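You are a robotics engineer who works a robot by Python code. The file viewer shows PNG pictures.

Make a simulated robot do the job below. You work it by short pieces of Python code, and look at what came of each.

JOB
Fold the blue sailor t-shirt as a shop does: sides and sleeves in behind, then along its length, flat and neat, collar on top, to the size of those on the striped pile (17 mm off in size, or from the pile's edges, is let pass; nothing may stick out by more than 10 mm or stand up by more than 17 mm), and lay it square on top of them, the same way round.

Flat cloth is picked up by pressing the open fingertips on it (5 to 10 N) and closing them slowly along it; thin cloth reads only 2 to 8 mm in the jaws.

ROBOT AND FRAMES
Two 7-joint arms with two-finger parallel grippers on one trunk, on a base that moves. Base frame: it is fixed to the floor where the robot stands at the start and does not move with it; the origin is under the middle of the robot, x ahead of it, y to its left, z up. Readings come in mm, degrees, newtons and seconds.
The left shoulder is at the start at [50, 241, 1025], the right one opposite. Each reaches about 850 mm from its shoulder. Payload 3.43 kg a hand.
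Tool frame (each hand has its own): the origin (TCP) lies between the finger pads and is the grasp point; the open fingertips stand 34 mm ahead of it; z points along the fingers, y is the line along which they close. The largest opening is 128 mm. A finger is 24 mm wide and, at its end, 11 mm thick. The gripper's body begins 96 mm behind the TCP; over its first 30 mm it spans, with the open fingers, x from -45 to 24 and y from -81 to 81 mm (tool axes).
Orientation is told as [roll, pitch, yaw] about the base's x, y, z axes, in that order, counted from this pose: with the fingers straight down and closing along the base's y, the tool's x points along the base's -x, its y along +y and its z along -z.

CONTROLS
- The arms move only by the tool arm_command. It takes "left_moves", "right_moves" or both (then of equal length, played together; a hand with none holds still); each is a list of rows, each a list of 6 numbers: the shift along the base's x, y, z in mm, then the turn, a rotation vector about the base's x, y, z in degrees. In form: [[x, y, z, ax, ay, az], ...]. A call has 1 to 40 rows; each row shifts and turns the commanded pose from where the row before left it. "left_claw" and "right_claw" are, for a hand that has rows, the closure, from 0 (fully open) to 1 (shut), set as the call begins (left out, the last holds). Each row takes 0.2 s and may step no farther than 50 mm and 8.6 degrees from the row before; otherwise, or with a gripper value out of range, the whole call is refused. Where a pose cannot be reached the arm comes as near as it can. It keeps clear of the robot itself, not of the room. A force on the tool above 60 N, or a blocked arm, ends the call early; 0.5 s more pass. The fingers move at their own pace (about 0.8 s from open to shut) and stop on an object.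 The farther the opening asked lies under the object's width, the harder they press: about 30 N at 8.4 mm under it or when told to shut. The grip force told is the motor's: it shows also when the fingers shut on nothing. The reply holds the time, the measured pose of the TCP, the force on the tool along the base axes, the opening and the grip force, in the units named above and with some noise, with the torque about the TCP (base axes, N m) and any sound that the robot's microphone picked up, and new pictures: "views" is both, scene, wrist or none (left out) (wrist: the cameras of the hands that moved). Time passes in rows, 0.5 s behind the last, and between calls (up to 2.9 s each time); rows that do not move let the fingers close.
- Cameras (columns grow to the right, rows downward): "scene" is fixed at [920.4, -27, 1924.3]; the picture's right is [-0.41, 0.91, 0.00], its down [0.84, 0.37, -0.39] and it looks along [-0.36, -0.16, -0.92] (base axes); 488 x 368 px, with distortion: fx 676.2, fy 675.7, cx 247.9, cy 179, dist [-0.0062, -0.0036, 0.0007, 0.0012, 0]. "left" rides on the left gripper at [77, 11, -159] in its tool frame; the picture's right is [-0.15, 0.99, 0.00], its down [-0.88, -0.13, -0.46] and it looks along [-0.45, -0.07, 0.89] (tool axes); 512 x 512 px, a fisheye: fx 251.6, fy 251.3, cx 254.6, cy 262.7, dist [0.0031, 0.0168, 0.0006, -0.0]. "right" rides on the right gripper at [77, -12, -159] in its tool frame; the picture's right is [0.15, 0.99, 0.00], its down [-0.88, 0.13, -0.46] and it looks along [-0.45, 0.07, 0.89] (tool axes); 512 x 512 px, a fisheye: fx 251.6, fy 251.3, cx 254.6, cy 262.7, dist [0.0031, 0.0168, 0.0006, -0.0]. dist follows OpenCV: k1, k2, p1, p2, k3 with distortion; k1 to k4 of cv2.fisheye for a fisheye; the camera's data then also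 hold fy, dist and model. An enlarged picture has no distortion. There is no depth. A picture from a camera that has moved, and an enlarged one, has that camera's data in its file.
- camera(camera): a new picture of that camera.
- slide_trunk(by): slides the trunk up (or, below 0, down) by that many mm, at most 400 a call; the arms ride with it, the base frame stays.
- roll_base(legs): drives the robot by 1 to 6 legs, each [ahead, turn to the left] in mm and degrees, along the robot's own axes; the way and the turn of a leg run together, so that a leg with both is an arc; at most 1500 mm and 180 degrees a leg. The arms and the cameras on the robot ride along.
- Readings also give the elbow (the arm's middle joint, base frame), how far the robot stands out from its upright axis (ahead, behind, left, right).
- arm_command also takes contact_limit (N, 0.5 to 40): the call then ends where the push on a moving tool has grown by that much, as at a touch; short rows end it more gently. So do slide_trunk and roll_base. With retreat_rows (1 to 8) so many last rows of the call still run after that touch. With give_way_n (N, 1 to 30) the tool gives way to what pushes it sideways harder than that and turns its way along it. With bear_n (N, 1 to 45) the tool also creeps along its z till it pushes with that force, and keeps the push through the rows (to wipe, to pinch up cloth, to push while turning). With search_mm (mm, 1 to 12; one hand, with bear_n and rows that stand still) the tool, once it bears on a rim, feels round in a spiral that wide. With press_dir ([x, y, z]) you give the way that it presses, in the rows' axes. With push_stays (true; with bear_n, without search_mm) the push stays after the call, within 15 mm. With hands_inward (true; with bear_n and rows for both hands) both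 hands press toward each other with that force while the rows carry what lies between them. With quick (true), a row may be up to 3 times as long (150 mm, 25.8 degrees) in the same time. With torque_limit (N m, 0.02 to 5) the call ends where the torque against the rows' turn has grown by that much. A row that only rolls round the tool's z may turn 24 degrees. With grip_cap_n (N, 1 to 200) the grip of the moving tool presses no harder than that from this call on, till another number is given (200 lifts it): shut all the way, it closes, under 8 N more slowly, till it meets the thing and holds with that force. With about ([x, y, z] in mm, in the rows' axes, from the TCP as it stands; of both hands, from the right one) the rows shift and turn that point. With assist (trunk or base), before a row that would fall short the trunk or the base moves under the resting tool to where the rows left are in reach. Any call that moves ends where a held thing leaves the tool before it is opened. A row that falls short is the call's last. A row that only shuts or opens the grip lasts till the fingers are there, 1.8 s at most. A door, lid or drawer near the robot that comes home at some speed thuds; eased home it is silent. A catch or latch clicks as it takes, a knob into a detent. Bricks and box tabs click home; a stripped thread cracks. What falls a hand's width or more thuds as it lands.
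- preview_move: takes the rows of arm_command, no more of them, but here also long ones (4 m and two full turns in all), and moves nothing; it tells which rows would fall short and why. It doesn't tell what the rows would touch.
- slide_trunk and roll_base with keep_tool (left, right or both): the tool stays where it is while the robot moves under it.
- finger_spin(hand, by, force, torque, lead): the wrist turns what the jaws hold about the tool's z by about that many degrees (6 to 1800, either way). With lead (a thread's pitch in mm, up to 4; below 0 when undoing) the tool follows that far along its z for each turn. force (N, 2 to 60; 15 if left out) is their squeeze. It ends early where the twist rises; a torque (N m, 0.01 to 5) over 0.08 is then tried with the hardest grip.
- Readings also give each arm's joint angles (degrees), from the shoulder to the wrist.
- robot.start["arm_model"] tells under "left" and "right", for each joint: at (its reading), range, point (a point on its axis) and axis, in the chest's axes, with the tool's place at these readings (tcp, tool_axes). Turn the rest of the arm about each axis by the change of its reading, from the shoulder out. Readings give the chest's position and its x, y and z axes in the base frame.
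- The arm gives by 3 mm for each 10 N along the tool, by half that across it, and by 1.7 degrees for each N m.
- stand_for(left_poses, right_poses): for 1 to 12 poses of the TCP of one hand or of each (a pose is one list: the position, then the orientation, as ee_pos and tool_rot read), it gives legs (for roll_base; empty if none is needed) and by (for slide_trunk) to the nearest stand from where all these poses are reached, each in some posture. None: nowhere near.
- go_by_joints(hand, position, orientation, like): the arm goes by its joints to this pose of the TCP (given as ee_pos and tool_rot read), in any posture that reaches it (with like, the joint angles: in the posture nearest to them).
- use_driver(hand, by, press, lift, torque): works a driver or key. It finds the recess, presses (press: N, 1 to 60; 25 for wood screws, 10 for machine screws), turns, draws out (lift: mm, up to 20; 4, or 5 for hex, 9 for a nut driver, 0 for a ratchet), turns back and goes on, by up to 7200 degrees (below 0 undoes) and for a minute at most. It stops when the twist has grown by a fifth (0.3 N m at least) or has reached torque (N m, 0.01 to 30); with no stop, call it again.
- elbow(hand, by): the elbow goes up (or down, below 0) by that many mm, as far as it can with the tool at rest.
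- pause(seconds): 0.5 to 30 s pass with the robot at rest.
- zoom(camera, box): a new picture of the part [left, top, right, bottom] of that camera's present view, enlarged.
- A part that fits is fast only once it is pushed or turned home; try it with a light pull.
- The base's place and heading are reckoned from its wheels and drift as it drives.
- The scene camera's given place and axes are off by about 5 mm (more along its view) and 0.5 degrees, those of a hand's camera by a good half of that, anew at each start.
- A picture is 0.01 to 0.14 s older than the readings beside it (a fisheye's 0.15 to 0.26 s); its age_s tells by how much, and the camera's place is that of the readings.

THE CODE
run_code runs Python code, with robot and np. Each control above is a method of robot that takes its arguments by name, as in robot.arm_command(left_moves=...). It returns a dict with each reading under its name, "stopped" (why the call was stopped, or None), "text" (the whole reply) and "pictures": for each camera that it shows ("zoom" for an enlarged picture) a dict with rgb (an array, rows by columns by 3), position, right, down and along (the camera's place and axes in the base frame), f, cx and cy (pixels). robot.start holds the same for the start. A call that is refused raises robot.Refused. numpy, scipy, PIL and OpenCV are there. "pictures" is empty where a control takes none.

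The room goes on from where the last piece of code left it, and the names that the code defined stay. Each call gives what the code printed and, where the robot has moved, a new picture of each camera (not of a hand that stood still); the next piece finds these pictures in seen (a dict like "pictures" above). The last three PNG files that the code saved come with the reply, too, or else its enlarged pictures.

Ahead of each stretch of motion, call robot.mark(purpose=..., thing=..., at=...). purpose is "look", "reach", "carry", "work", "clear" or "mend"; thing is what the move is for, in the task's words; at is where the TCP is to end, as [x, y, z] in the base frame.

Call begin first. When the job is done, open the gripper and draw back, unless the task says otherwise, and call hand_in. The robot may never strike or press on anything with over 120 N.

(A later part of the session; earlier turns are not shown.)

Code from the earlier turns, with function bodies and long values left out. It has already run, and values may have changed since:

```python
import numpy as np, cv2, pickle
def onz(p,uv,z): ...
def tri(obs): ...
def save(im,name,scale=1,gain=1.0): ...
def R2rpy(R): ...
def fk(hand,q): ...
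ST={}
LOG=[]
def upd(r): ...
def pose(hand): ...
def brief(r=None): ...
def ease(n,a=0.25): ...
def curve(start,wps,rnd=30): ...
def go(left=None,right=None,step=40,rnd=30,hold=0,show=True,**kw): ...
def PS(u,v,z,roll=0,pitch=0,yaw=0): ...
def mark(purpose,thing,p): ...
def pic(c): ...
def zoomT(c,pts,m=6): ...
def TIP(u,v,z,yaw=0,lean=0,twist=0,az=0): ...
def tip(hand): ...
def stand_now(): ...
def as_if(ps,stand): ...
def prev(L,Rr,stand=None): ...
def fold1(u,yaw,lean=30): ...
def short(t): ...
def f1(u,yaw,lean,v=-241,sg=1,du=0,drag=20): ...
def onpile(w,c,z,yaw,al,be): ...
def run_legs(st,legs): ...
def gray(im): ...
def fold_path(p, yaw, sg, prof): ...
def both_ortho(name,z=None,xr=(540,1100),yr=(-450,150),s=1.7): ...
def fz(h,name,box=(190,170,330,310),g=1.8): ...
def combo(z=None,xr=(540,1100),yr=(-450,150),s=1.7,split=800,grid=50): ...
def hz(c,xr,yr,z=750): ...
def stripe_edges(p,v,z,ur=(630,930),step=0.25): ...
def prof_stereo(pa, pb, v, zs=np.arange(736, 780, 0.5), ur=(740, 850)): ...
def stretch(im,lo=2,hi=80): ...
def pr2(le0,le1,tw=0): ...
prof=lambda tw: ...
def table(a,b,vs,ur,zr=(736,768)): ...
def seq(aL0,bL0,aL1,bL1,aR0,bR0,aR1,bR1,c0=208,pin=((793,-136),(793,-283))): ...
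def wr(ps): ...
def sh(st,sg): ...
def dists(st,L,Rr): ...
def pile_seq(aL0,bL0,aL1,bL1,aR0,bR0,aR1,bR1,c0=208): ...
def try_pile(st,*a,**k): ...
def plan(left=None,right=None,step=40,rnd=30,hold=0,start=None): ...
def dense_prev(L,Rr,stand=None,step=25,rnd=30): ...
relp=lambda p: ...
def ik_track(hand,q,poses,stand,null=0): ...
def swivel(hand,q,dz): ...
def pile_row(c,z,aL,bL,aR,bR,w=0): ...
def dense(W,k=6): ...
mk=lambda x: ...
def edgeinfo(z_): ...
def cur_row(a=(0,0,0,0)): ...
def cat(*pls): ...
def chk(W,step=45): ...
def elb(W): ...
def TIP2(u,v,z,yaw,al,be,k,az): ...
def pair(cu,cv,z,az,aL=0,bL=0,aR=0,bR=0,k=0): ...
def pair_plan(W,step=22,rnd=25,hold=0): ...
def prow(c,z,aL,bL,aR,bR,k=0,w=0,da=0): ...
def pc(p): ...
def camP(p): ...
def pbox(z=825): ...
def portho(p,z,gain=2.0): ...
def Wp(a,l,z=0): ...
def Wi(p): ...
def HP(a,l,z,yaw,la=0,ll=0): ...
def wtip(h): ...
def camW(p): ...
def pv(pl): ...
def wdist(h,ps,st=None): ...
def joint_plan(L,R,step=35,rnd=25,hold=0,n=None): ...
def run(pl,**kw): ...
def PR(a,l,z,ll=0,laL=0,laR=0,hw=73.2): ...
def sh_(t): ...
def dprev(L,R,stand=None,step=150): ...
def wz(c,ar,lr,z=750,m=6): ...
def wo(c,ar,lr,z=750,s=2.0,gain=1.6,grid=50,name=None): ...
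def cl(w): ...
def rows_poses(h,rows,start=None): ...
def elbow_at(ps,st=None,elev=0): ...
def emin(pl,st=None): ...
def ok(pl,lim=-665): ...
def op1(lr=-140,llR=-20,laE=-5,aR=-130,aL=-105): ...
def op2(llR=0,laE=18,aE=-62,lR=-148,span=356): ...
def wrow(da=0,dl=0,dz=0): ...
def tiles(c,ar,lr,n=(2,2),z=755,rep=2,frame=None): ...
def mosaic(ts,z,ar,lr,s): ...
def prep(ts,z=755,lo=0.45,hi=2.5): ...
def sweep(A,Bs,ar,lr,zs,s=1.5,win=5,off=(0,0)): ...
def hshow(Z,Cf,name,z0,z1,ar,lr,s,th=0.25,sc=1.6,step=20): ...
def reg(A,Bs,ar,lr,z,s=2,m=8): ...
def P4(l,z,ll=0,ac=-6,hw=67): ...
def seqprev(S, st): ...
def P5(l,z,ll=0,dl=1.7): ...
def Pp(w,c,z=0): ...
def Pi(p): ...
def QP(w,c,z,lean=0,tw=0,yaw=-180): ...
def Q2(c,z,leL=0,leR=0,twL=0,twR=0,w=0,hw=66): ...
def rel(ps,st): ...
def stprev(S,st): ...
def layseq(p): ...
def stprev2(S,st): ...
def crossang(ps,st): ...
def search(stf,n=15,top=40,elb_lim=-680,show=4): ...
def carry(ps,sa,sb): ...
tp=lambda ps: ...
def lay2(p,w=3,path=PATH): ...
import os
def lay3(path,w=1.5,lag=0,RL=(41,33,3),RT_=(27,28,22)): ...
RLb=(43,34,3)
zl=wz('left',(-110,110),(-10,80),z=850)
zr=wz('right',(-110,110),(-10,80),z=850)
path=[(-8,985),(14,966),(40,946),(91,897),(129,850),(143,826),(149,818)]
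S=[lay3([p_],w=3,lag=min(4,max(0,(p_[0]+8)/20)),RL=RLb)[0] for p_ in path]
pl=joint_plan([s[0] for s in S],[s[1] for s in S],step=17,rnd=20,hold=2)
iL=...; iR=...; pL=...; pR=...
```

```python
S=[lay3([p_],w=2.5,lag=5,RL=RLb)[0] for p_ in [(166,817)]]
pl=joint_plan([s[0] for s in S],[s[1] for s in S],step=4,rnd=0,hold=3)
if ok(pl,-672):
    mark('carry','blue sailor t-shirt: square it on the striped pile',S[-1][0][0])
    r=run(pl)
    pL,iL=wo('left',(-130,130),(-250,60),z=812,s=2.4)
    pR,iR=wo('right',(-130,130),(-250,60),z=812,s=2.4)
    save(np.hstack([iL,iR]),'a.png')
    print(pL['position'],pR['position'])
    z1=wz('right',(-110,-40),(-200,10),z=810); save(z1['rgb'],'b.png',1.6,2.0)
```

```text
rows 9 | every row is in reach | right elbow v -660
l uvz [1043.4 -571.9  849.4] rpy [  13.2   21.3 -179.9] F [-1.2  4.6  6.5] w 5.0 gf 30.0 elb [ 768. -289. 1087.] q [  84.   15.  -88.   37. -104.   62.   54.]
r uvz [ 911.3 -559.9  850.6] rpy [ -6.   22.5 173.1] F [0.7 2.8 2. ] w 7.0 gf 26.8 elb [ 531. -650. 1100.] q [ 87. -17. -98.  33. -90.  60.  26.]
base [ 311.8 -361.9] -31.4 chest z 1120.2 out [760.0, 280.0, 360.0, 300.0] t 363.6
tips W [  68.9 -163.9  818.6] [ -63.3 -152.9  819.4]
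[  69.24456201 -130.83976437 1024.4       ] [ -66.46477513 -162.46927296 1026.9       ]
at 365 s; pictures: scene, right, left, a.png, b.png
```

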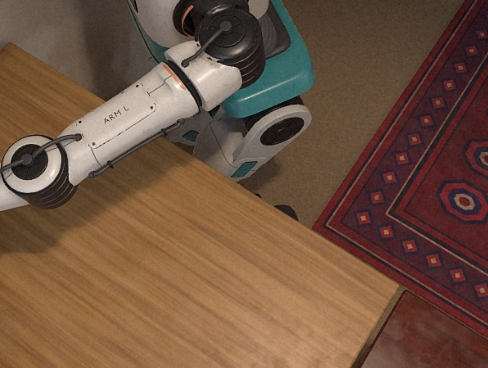

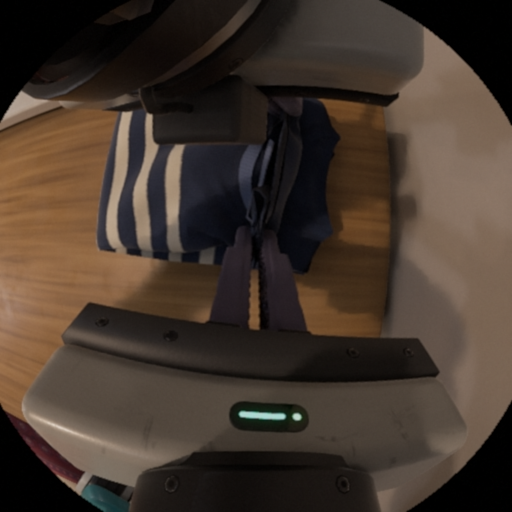

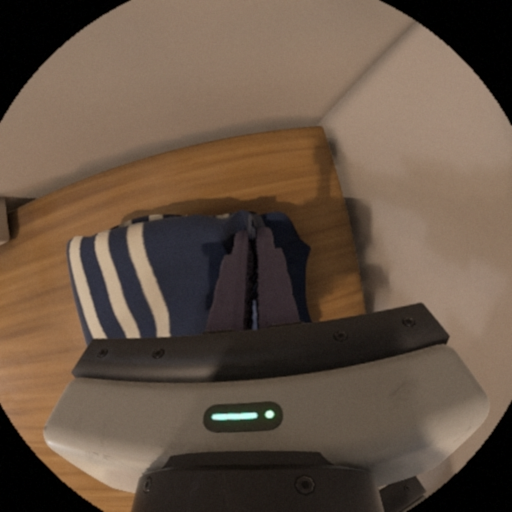

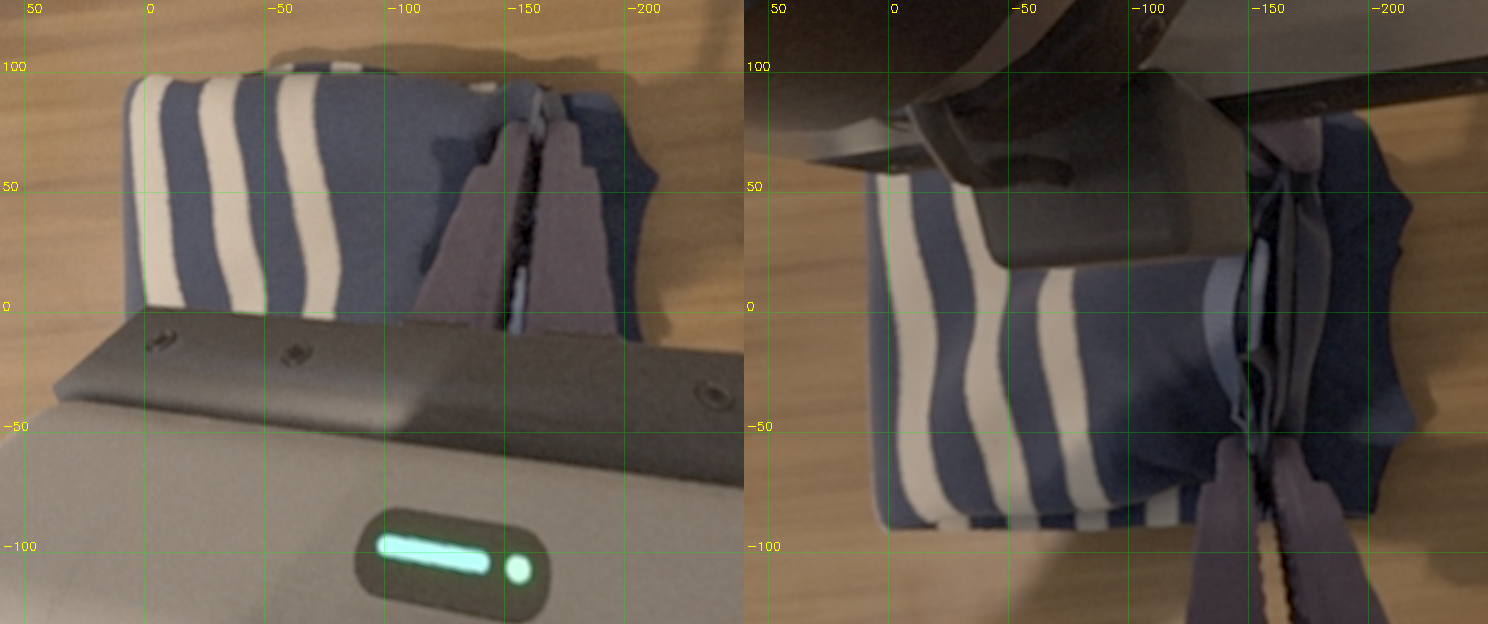

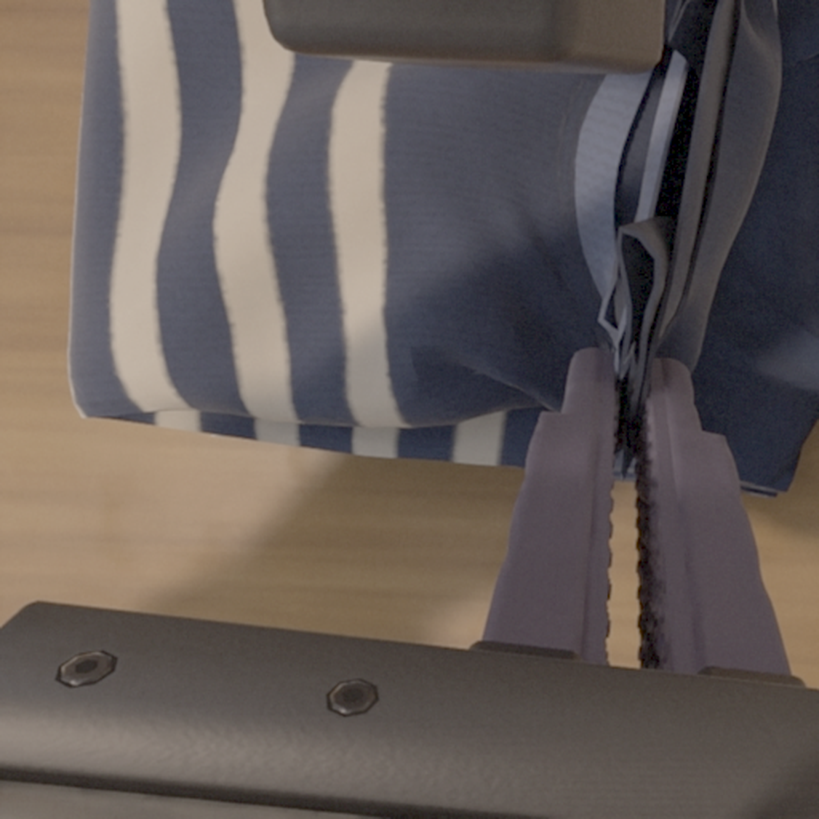

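```python
print(LOG[-1]['text'])
print(pl)
print(Wi(tp(S[-1][0])),Wi(tp(S[-1][1])),R2rpy(S[-1][1][1]))
```

```text
time: 363.6
left_ee_pos: [929.5, -742.8, 849.4]
left_tool_rot: [13.2, 21.3, 170.2]
left_contact_force: [-0.4, 4.7, 6.5]
left_mean force: [-0.49, 4.73, 6.5]
left_moment: [-0.05, 0.11, 0.16]
left_gripper_width: 5.0
left_grasp_force: 30.0
left_joint angles: [83.7, 14.9, -87.7, 37.2, -104.0, 62.5, 54.1]
left_elbow: [707.0, -417.0, 1087.0]
right_ee_pos: [801.5, -708.2, 850.6]
right_tool_rot: [-6.0, 22.5, 163.2]
right_contact_force: [1.2, 2.6, 2.0]
right_mean force: [1.07, 2.46, 1.99]
right_moment: [-0.02, -0.28, -0.09]
right_gripper_width: 7.0
right_grasp_force: 26.8
right_joint angles: [86.6, -17.4, -98.5, 32.7, -90.0, 60.4, 25.7]
right_elbow: [411.0, -732.0, 1100.0]
left joints allow a turn about the tool's z of: [220.0, -120.0]
right joints allow a turn about the tool's z of: [0.0, -10.0]
trunk travel left (down, up): [-291.0, 110.0]
robot x, y, heading: [244.9, -410.1, -41.3]
stands out: [760.0, 280.0, 360.0, 300.0]
chest position: [241.7, -409.3, 1120.2]
chest axes: [[0.7504, -0.661, 0.0015], [0.661, 0.7504, -0.0001], [-0.001, 0.0011, 1.0]]
stops so far: 4
{'left_moves': [[-0.3769891862793161, -1.4130487879045313, -0.3589412496847899, -0.2858059900884912, 0.037315822296584596, 0.009207939418851887], [-0.7604058773596392, -2.850169424545148, -0.7262340467411832, -0.5763754040597031, 0.07525357375243737, 0.018569344195528716], [-0.7802993277336412, -2.9247216601278154, -0.7483239515642026, -0.5912996846410111, 0.07720213963765075, 0.019050166418394826], [-0.7805101259315387, -2.9255171934108404, -0.7516429795867907, -0.5912996846410052, 0.07720213963765309, 0.01905016641839549], [-0.7610171026925036, -2.8524761335269027, -0.7358578197651013, -0.5763754040597068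, 0.07525357375242774, 0.018569344195529733], [-0.37744081414539205, -1.4147531905187083, -0.3660521527209539, -0.2858059900884897, 0.037315822296591396, 0.009207939418850793], [0.0, 0.0, 0.0, 0.0, 0.0, 0.0], [0.0, 0.0, 0.0, 0.0, 0.0, 0.0], [0.0, 0.0, 0.0, 0.0, 0.0, 0.0]], 'right_moves': [[-0.38214906782883007, -1.3653492953484019, -0.32586233625124805, -0.3111470713521079, 0.1869049881470513, -0.01987347216962362], [-0.7700211969814833, -2.7527903386756165, -0.6610259208162006, -0.6274799171180293, 0.37692505335761106, -0.04007816822974755], [-0.7890912060253937, -2.8231967458217797, -0.683532460939773, -0.6437274639013303, 0.3866848994836003, -0.04111592560737657], [-0.7882476793357183, -2.8223746018376064, -0.6890069973791242, -0.6437274639013302, 0.3866848994836098, -0.04111592560737457], [-0.7675753782437104, -2.7504065194256593, -0.6768994242464714, -0.6274799171180285, 0.3769250533576107, -0.04007816822974767], [-0.380341926999096, -1.3635879640482826, -0.3375907835466023, -0.3111470713521076, 0.18690498814705536, -0.019873472169625067], [0.0, 0.0, 0.0, 0.0, 0.0, 0.0], [0.0, 0.0, 0.0, 0.0, 0.0, 0.0], [0.0, 0.0, 0.0, 0.0, 0.0, 0.0]]}
[  68.5 -166.   817. ] [ -63.5 -161.   817. ] [ -4.02538042  22.09181577 173.78394512]
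at 365 s; pictures: none, as the robot has not moved
```

```python
z1=wz('left',(50,115),(-200,-90),z=815); save(z1['rgb'],'a.png',1.8,2.2)
z2=wz('left',(60,115),(-110,20),z=815); save(z2['rgb'],'b.png',1.8,2.2)
z3=wz('right',(-70,70),(-200,-120),z=840); save(z3['rgb'],'c.png',1.8,2.4)
```

```text
at 365 s; pictures: a.png, b.png, c.png
```

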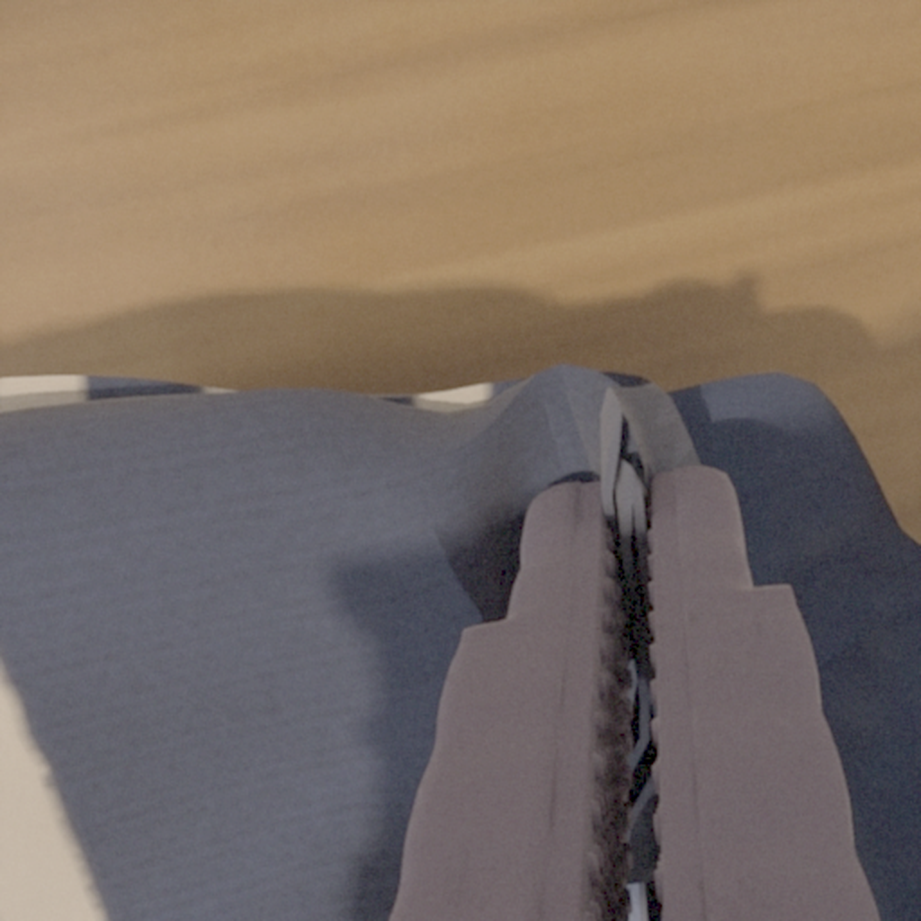

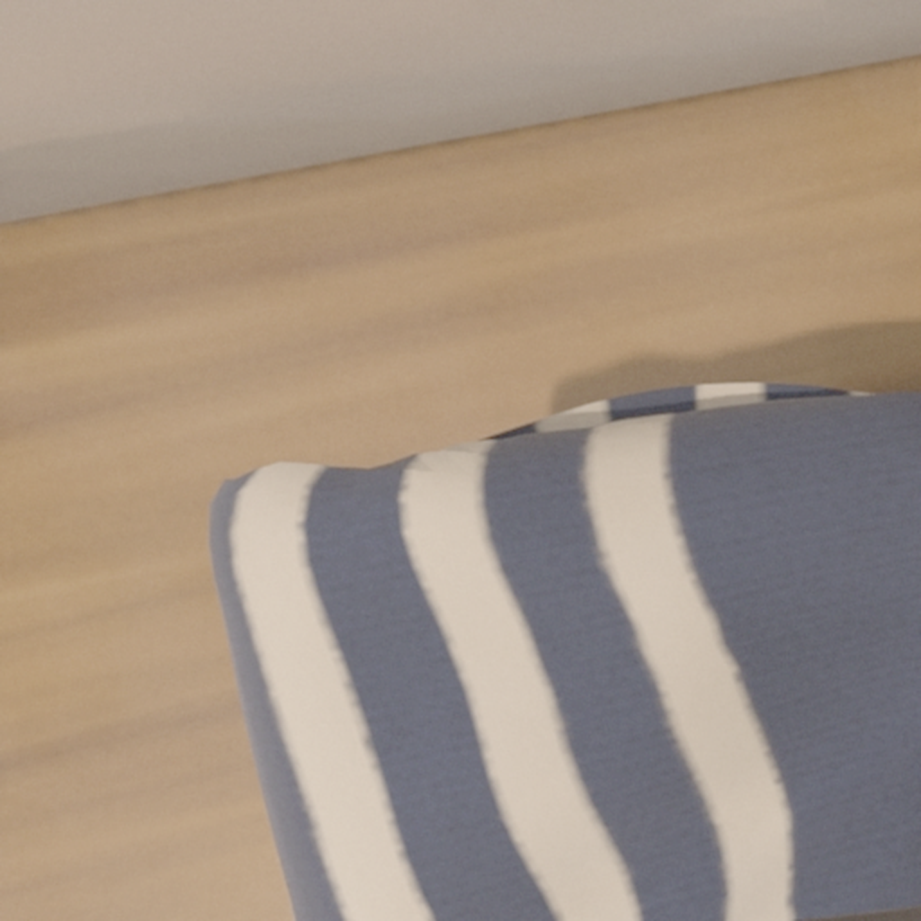

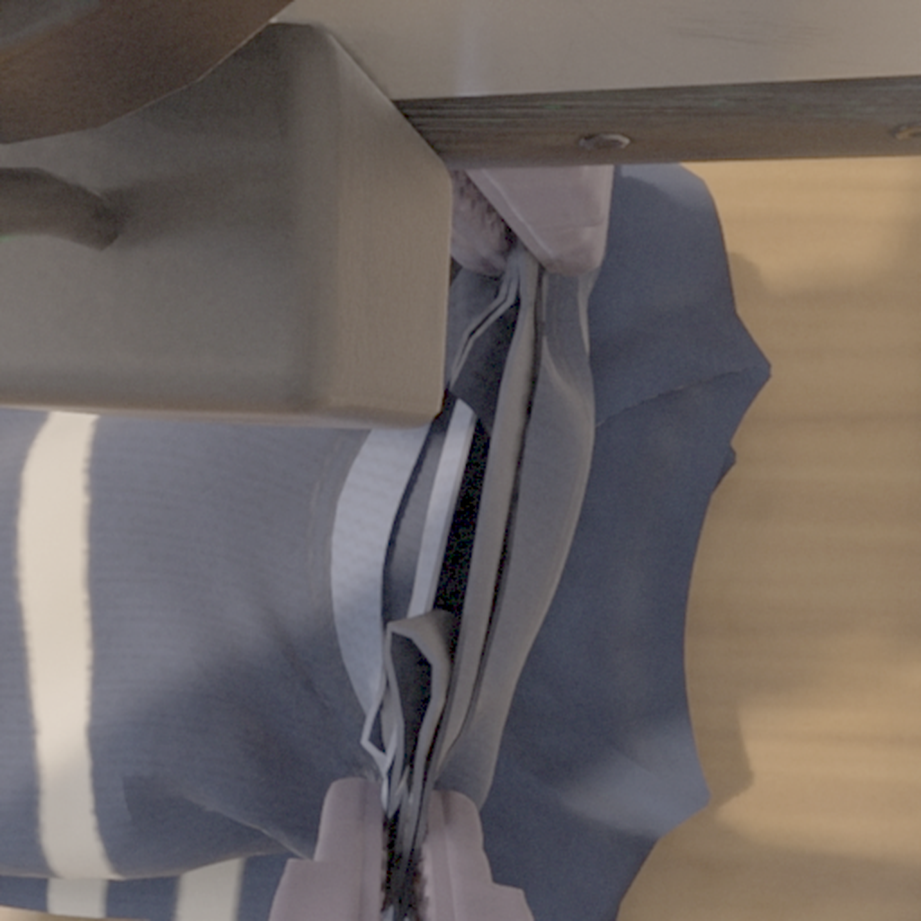

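```python
st=stand_now(); print(st, sh(st,1), sh(st,-1))
for c,z in [(160,818),(203,830)]:
    for le in(-10,0,8):
        print(c,le,[ (tw,wdist('left',QP(68,c,z,le,tw))) for tw in(22,28,34,40,46)])
for hd,du in[(-40,-5),(-45,-8)]:
    s2=(st[0]+du,st[1],hd,st[3])
    for c,z in [(160,818),(203,830)]:
        for le in(0,8):
            print(hd,c,le,[ (tw,wdist('left',QP(68,c,z,le,tw),s2)) for tw in(15,22,28,34,40)])
print(len(os.listdir('pics')),sorted(os.listdir('pics'))[-8:])
```

```text
(np.float64(311.76139799989), np.float64(-361.8878979976454), -31.4, 1120.2) [ 480.10646106 -182.06192729 1120.2       ] [ 228.77141466 -593.81483189 1120.2       ]
160 -10 [(22, 590), (28, 571), (34, 554), (40, 540), (46, 529)]
160 0 [(22, 613), (28, 593), (34, 576), (40, 561), (46, 549)]
160 8 [(22, 634), (28, 613), (34, 595), (40, 579), (46, 566)]
203 -10 [(22, 612), (28, 593), (34, 577), (40, 564), (46, 554)]
203 0 [(22, 637), (28, 618), (34, 601), (40, 586), (46, 574)]
203 8 [(22, 659), (28, 640), (34, 622), (40, 606), (46, 593)]
-40 160 0 [(15, 606), (22, 581), (28, 561), (34, 543), (40, 528)]
-40 160 8 [(15, 626), (22, 601), (28, 581), (34, 562), (40, 546)]
-40 203 0 [(15, 629), (22, 604), (28, 585), (34, 568), (40, 553)]
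-40 203 8 [(15, 651), (22, 626), (28, 606), (34, 589), (40, 573)]
-45 160 0 [(15, 588), (22, 562), (28, 542), (34, 525), (40, 510)]
-45 160 8 [(15, 608), (22, 582), (28, 562), (34, 544), (40, 528)]
-45 203 0 [(15, 611), (22, 586), (28, 566), (34, 549), (40, 534)]
-45 203 8 [(15, 632), (22, 607), (28, 587), (34, 569), (40, 554)]
1794 ['981_right.json', '981_right.png', '982_zoom.json', '982_zoom.png', '983_left.json', '983_left.png', '984_right.json', '984_right.png']
at 365 s; pictures: none, as the robot has not moved
```

```python
def lay4(cL,cR,z,w=-2,RL=(43,34,3),RT_=(27,28,22)):
    cs=[-30,0,170]
    return (QP(w+66,cL,z,np.interp(cL,cs,[20,12,-13]),np.interp(cL,cs,[17,17,22])),QP(w-66,cR,z,np.interp(cR,cs,RL),np.interp(cR,cs,RT_)))
U=[lay4(152,150,850,w=2),lay4(108,110,897,w=1),lay4(54,58,950,w=0),lay4(6,11,990,w=-2),lay4(-20,-12,997)]
D=[lay4(-14,-5,985),lay4(7,16,966),lay4(33,42,946),lay4(84,94,897),lay4(122,132,850),lay4(137,148,827),lay4(143,154,819)]
pl=joint_plan([s[0] for s in U],[s[1] for s in U],step=24,rnd=25,hold=2)
A=U+D
print(pv(joint_plan([s[0] for s in A],[s[1] for s in A],step=26,rnd=2)))
print([ (wdist('left',s[0]),wdist('right',s[1])) for s in A])
if ok(pl,-672):
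    mark('mend','blue sailor t-shirt: lift it to lay its hem square on the pile',U[-1][0][0])
    r=run(pl)
    pl=joint_plan([s[0] for s in D],[s[1] for s in D],step=17,rnd=20,hold=2)
    if not r['stopped'] and ok(pl,-672):
        mark('carry','blue sailor t-shirt onto the striped pile',D[-1][0][0])
        r=run(pl)
        pL,iL=wo('left',(-130,130),(-250,60),z=812,s=2.4)
        pR,iR=wo('right',(-130,130),(-250,60),z=812,s=2.4)
        save(np.hstack([iL,iR]),'a.png')
        print(pL['position'],pR['position'])
```

```text
every row is in reach
[(585, 590), (582, 584), (584, 579), (587, 576), (589, 576), (586, 574), (583, 574), (581, 575), (578, 579), (579, 584), (582, 587), (583, 588)]
rows 16 | every row is in reach | right elbow v -670
l uvz [1054.7 -406.7 1024.5] rpy [-17.5  16.  170.3] F [-4.  -0.8 -0.9] w 5.0 gf 29.9 elb [ 772. -258. 1187.] q [ 103.   20.  -95.   38. -106.   98.   38.]
r uvz [ 916.1 -411.9 1018.3] rpy [-39.7  21.2 158.2] F [-0.8  0.4 -3.7] w 6.8 gf 25.4 elb [ 529. -655. 1146.] q [ 94. -16. -82.  44. -79.  56.  40.]
base [ 311.8 -362. ] -31.4 chest z 1120.1 out [730.0, 280.0, 390.0, 300.0] t 367.8
tips W [ 63.8  17.8 993.3] [-68.3   9.8 993.9]
rows 19 | every row is in reach | right elbow v -675
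at 368 s; pictures: scene, right, left
```

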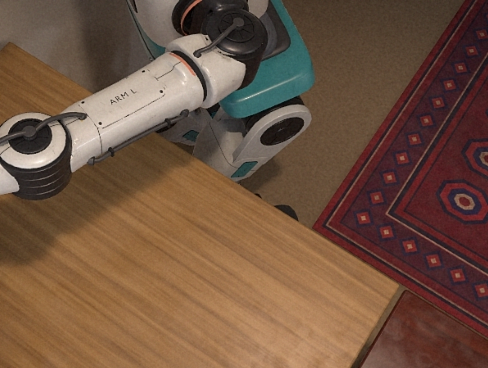

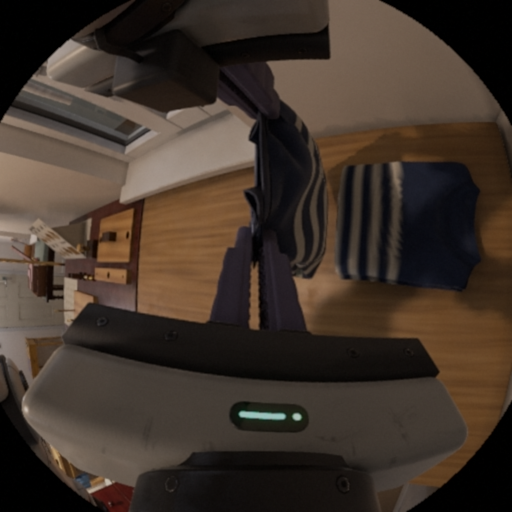

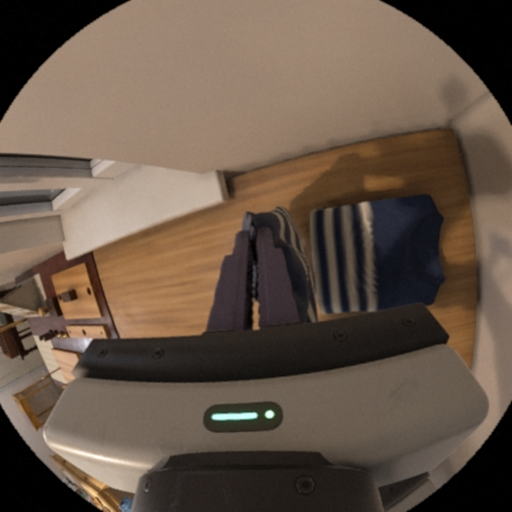

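```python
k=dict(RT_=(27,26,20.5))
D=[lay4(-14,-5,984,**k),lay4(7,16,966,**k),lay4(33,42,946,**k),lay4(84,94,897,**k),lay4(122,132,850,**k),lay4(137,148,827,**k),lay4(143,154,820,**k)]
pl=joint_plan([s[0] for s in D],[s[1] for s in D],step=17,rnd=20,hold=2)
print([ (wdist('left',s[0]),wdist('right',s[1])) for s in D])
if ok(pl,-672):
    mark('carry','blue sailor t-shirt onto the striped pile',D[-1][0][0])
    r=run(pl)
    pL,iL=wo('left',(-130,130),(-250,60),z=812,s=2.4)
    pR,iR=wo('right',(-130,130),(-250,60),z=812,s=2.4)
    save(np.hstack([iL,iR]),'a.png')
    print(pL['position'],pR['position'])
```

```text
[(586, 581), (583, 582), (581, 583), (578, 586), (579, 591), (581, 593), (583, 595)]
rows 19 | every row is in reach | right elbow v -664
l uvz [1039.3 -552.   851.7] rpy [  9.4  21.4 178.9] F [-1.   2.4  2.6] w 5.0 gf 29.9 elb [ 774. -274. 1092.] q [  84.   18.  -89.   43. -106.   66.   57.]
r uvz [ 907.4 -560.3  853. ] rpy [ -7.2  21.3 172.6] F [-1.   0.8  0.3] w 7.0 gf 26.8 elb [ 530. -655. 1101.] q [ 87. -17. -97.  33. -89.  62.  25.]
base [ 311.8 -361.9] -31.4 chest z 1120.2 out [750.0, 280.0, 380.0, 300.0] t 372.4
tips W [  63.1 -142.4  820.5] [ -67.7 -153.1  821.6]
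[  64.11511049 -122.25555054 1027.9       ] [ -66.66410575 -166.86134164 1028.9       ]
at 373 s; pictures: scene, right, left, a.png
```

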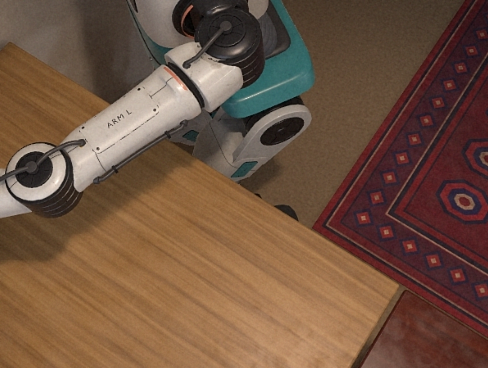

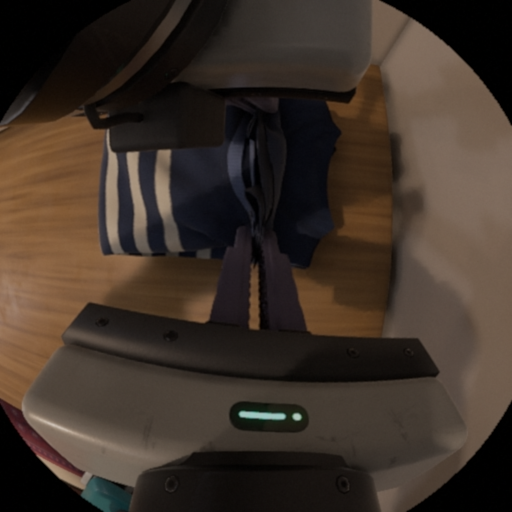

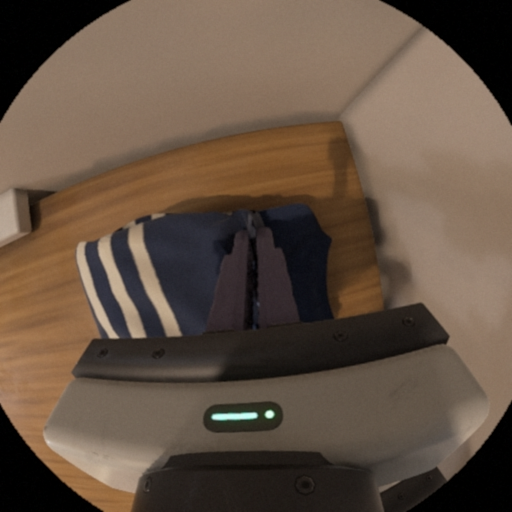

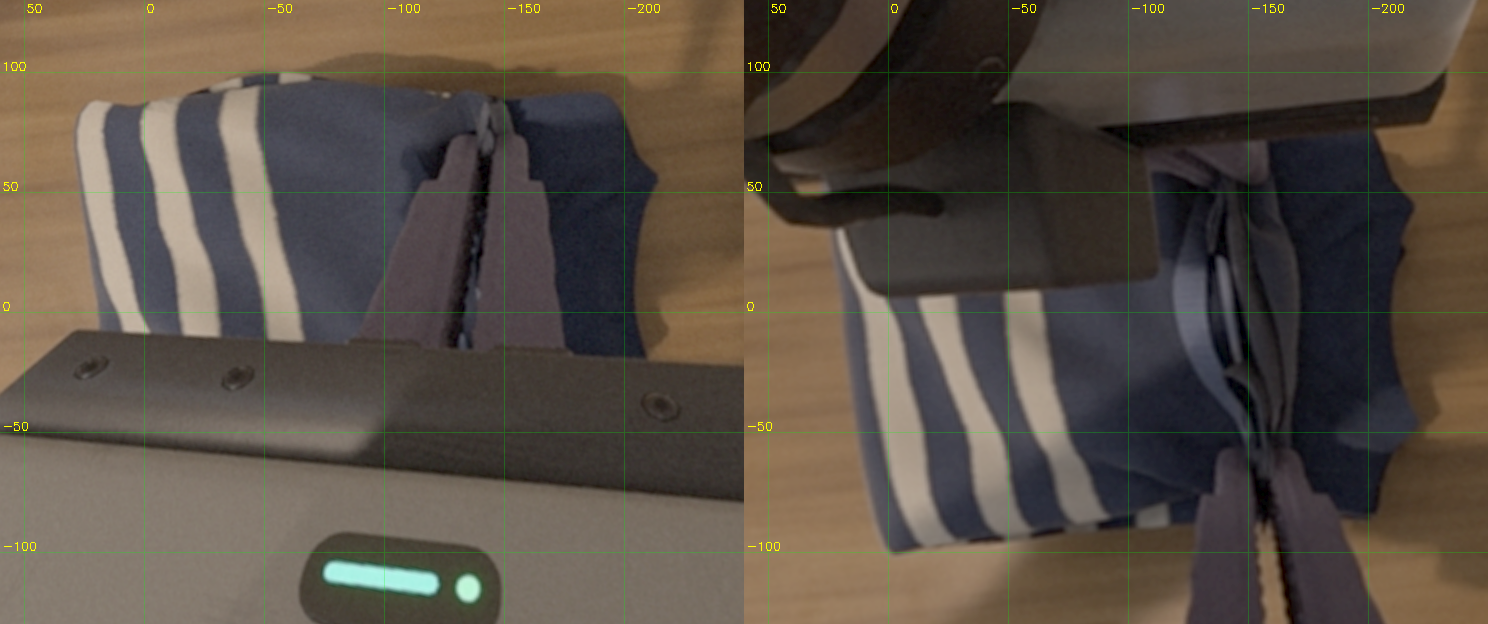

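```python
steps=[(20,7,-10.3,6),(38,16,-11.5,4),(56,25,-12.7,2)]
P_=[(QP(63,142.4+d,821+i*1.5,leL,21.5),QP(-67.7,153.1+d,822+i*1.0,leR,21.7)) for i,(o,d,leL,leR) in enumerate(steps)]
print([(wdist('left',s[0]),wdist('right',s[1]),elbow_at(s[1]).round()[1]) for s in P_])
good=ok(joint_plan([s[0] for s in P_],[s[1] for s in P_],step=8,rnd=0),-672)
if good:
    mark('clear','blue sailor t-shirt: let go on the pile',P_[-1][0][0])
    for (o,d,_,_),s in zip(steps,P_):
        pl=joint_plan([s[0]],[s[1]],n=1,rnd=0)
        r=upd(robot.arm_command(**pl,left_claw=cl(o),right_claw=cl(o)))
        if r['stopped']: break
    brief(r); print(wtip('left').round(1),wtip('right').round(1))
    pL,iL=wo('left',(-130,130),(-250,60),z=812,s=2.4,gain=2)
    pR,iR=wo('right',(-130,130),(-250,60),z=812,s=2.4,gain=2)
    save(np.hstack([iL,iR]),'a.png')
```

```text
[(581, 591, np.float64(-666.0)), (583, 591, np.float64(-666.0)), (585, 591, np.float64(-667.0))]
rows 5 | every row is in reach | right elbow v -667
l uvz [1037.5 -574.6  855. ] rpy [  13.3   20.8 -179.5] F [1.8 2.6 0.5] w 56.0 gf 0.1 elb [ 770. -286. 1090.] q [  84.   16.  -87.   40. -105.   64.   56.]
r uvz [ 905.3 -582.8  855.6] rpy [ -2.2  21.8 174.4] F [-2.5  0.3 -1.8] w 56.0 gf 0.1 elb [ 529. -663. 1108.] q [  88.  -15. -100.   36.  -91.   63.   27.]
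base [ 311.8 -361.9] -31.4 chest z 1120.1 out [770.0, 280.0, 360.0, 300.0] t 378.8
[  63.1 -167.   824.1] [ -67.8 -178.2  824.1]
at 379 s; pictures: scene, right, left, a.png
```

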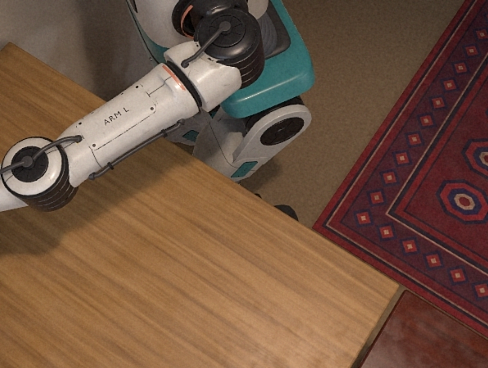

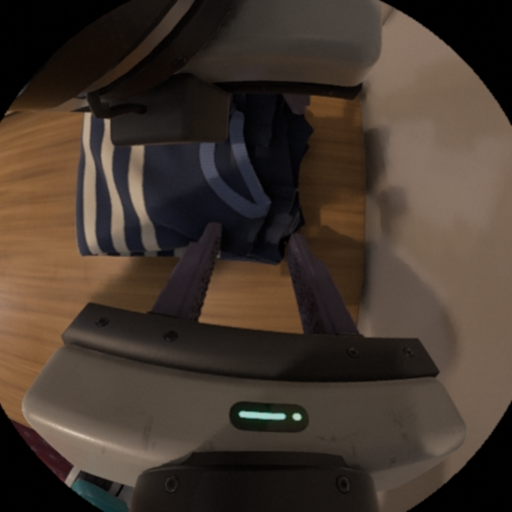

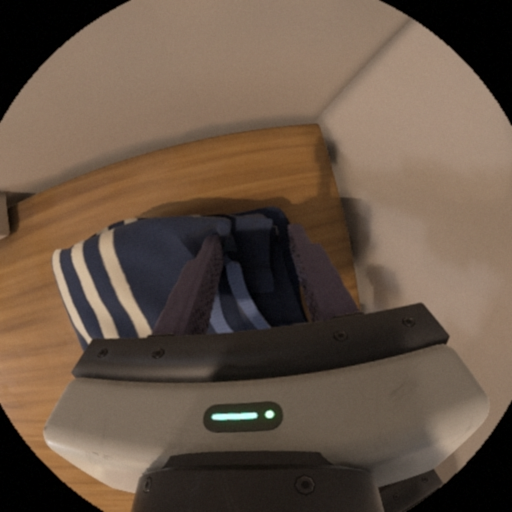

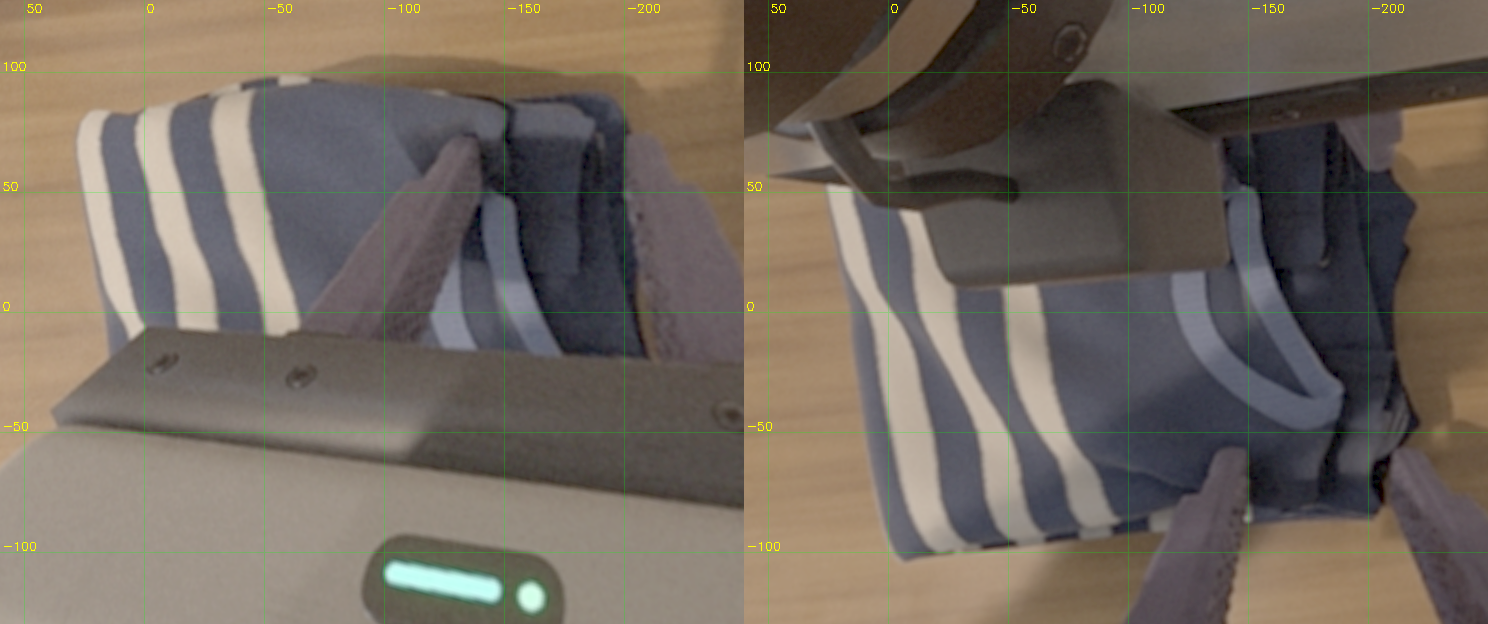

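```python
z1=wz('left',(-10,100),(-215,-120),z=815); save(z1['rgb'],'a.png',1.9,2.6)
z2=wz('right',(-100,10),(-230,-120),z=815); save(z2['rgb'],'b.png',1.9,2.6)
z3=wz('right',(-20,95),(-230,-120),z=815); save(z3['rgb'],'c.png',1.9,2.6)
print(z1['position'],z2['position'])
```

```text
[  64.97766203 -133.50126104 1029.7       ] [ -68.11015378 -175.19494501 1031.7       ]
at 379 s; pictures: a.png, b.png, c.png
```

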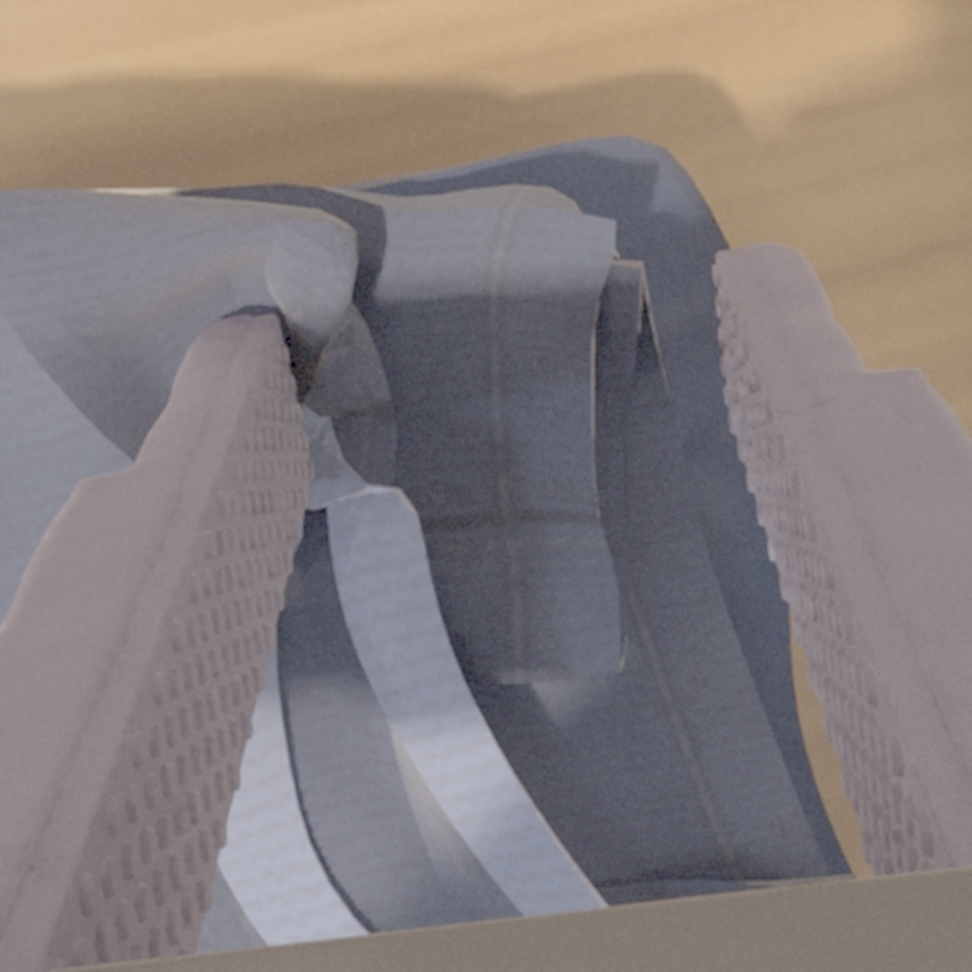

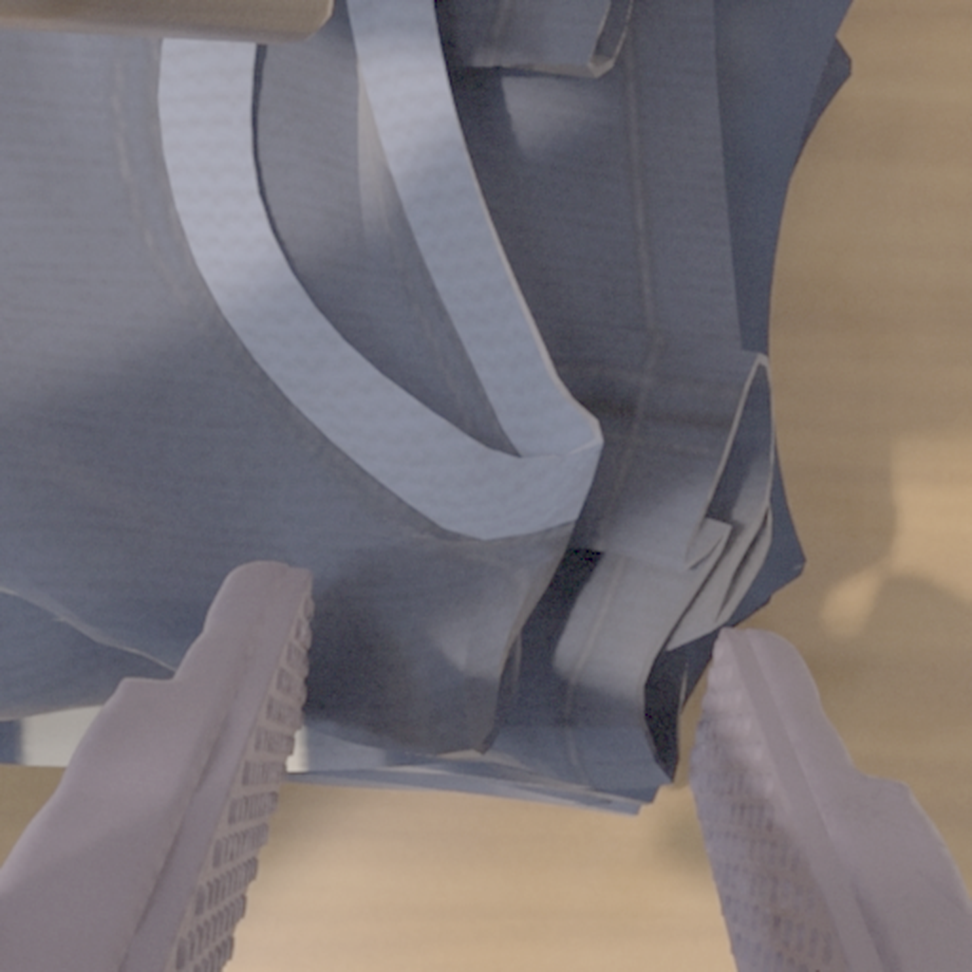

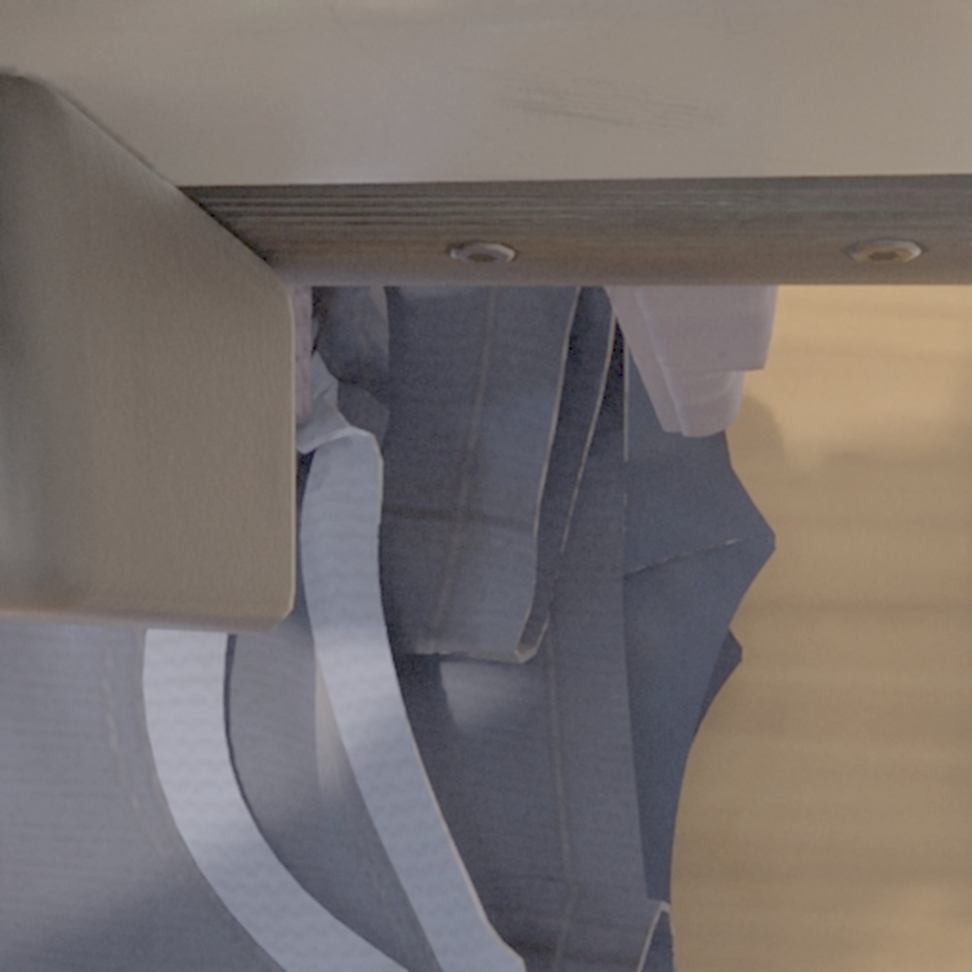

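```python
f=lambda x:np.array(x)/1.9
for nm,a,b in [('far tip',(366,487),(356,430)),('rib junction',(327,510),(313,452)),('flap corner',(622,668),(524,657)),('flap stitch end',(518,680),(436,654)),('cross',(505,518),(462,517)),('hem stitch',(730,862),(572,885))]:
    X,e=tri([(z1,f(a)),(z3,f(b))]); print(nm,X.round(1),e)
print('near: tip',onz(z2,f((600,440)),824).round(), 'seam',[onz(z2,f(p),818).round() for p in[(575,525),(520,630),(500,690),(485,750)]])
print('near hem',[onz(z2,f(p),815).round() for p in[(760,355),(710,520),(690,565),(645,670),(675,780),(770,520)]])
print('far seam',[onz(z1,f(p),820).round() for p in[(355,235),(355,300),(392,410),(396,470)]])
print('far hem',[onz(z1,f(p),810).round() for p in[(615,220),(643,265),(705,540),(830,860)]])
for h in('left','right'):
    p,R=pose(h); o=ST[h+'_gripper_width']/2
    for s_ in(-1,1):
        print(h,s_,[Wi(p+R@np.array([x,s_*y,34])).round(1) for x in(-12,12) for y in(o,)])
```

```text
far tip [  48.3 -148.5  817.5] [1.3, 1.3]
rib junction [  45.5 -142.3  814.9] [0.6, 0.6]
flap corner [  17.6 -180.4  817.1] [1.0, 1.0]
flap stitch end [  17.5 -166.   813.4] [1.0, 1.0]
cross [  40.5 -167.4  811.7] [0.9, 0.9]
hem stitch [ -15.7 -194.3  810.1] [0.8, 0.8]
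near: tip [ -34. -188.  824.] seam [array([ -46., -187.,  818.]), array([ -62., -181.,  818.]), array([ -71., -179.,  818.]), array([ -80., -178.,  818.])]
near hem [array([ -17., -210.,  815.]), array([ -42., -207.,  815.]), array([ -49., -205.,  815.]), array([ -65., -200.,  815.]), array([ -81., -207.,  815.]), array([ -41., -215.,  815.])]
far seam [array([  82., -150.,  820.]), array([  73., -149.,  820.]), array([  58., -152.,  820.]), array([  50., -151.,  820.])]
far hem [array([  80., -188.,  810.]), array([  73., -191.,  810.]), array([  33., -196.,  810.]), array([ -18., -209.,  810.])]
left -1 [array([  51.7, -140.7,  813.8]), array([  74.1, -138.6,  822.3])]
left 1 [array([  52.1, -195.4,  825.8]), array([  74.4, -193.3,  834.4])]
right -1 [array([ -78.9, -150.1,  820.6]), array([ -56.6, -150.4,  829.5])]
right 1 [array([ -79. , -206. ,  818.6]), array([ -56.7, -206.4,  827.5])]
at 379 s; pictures: none, as the robot has not moved
```

```python
U=(QP(66,160,836,-11,21.5),QP(-64,178,836,3,22.5))
G=(QP(69,148,815.5,-9,21.5),QP(-61,176,819.5,3.5,23.3))
print([(wdist('left',s[0]),wdist('right',s[1]),elbow_at(s[1]).round()[1]) for s in (U,G)])
if ok(joint_plan([U[0],G[0]],[U[1],G[1]],step=8,rnd=0),-672):
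    mark('reach','shoulders of the blue sailor t-shirt',G[0][0])
    r=upd(robot.arm_command(**joint_plan([U[0]],[U[1]],n=2,rnd=0)))
    z2b=wz('right',(-100,10),(-230,-120),z=815)
    r=run(joint_plan([G[0]],[G[1]],n=5,rnd=0,hold=2),left_claw=cl(29),right_claw=cl(27))
    z1=wz('left',(10,100),(-205,-110),z=815); save(z1['rgb'],'a.png',1.7,2.6)
    z2c=wz('right',(-100,-10),(-225,-130),z=815); save(z2c['rgb'],'b.png',1.7,2.6)
    save(z2b['rgb'],'c.png',1.7,2.6)
```

```text
[(586, 590, np.float64(-671.0)), (589, 591, np.float64(-669.0))]
rows 6 | every row is in reach | right elbow v -670
l uvz [1043.7 -559.1  848.5] rpy [  9.7  21.5 178.7] F [-0.8  0.1  3.8] w 28.2 gf 0.0 elb [ 770. -286. 1089.] q [  84.   16.  -88.   38. -105.   65.   54.]
r uvz [ 910.6 -581.9  850.6] rpy [ -3.8  23.4 173.8] F [-0.1 -0.7 -2.3] w 27.0 gf 0.0 elb [ 528. -664. 1103.] q [ 87. -15. -99.  36. -92.  60.  26.]
base [ 311.8 -362. ] -31.4 chest z 1120.2 out [760.0, 280.0, 360.0, 300.0] t 381.7
tips W [  68.1 -149.3  817.3] [ -61.7 -176.1  819.5]
at 382 s; pictures: scene, right, left, a.png, b.png, c.png
```

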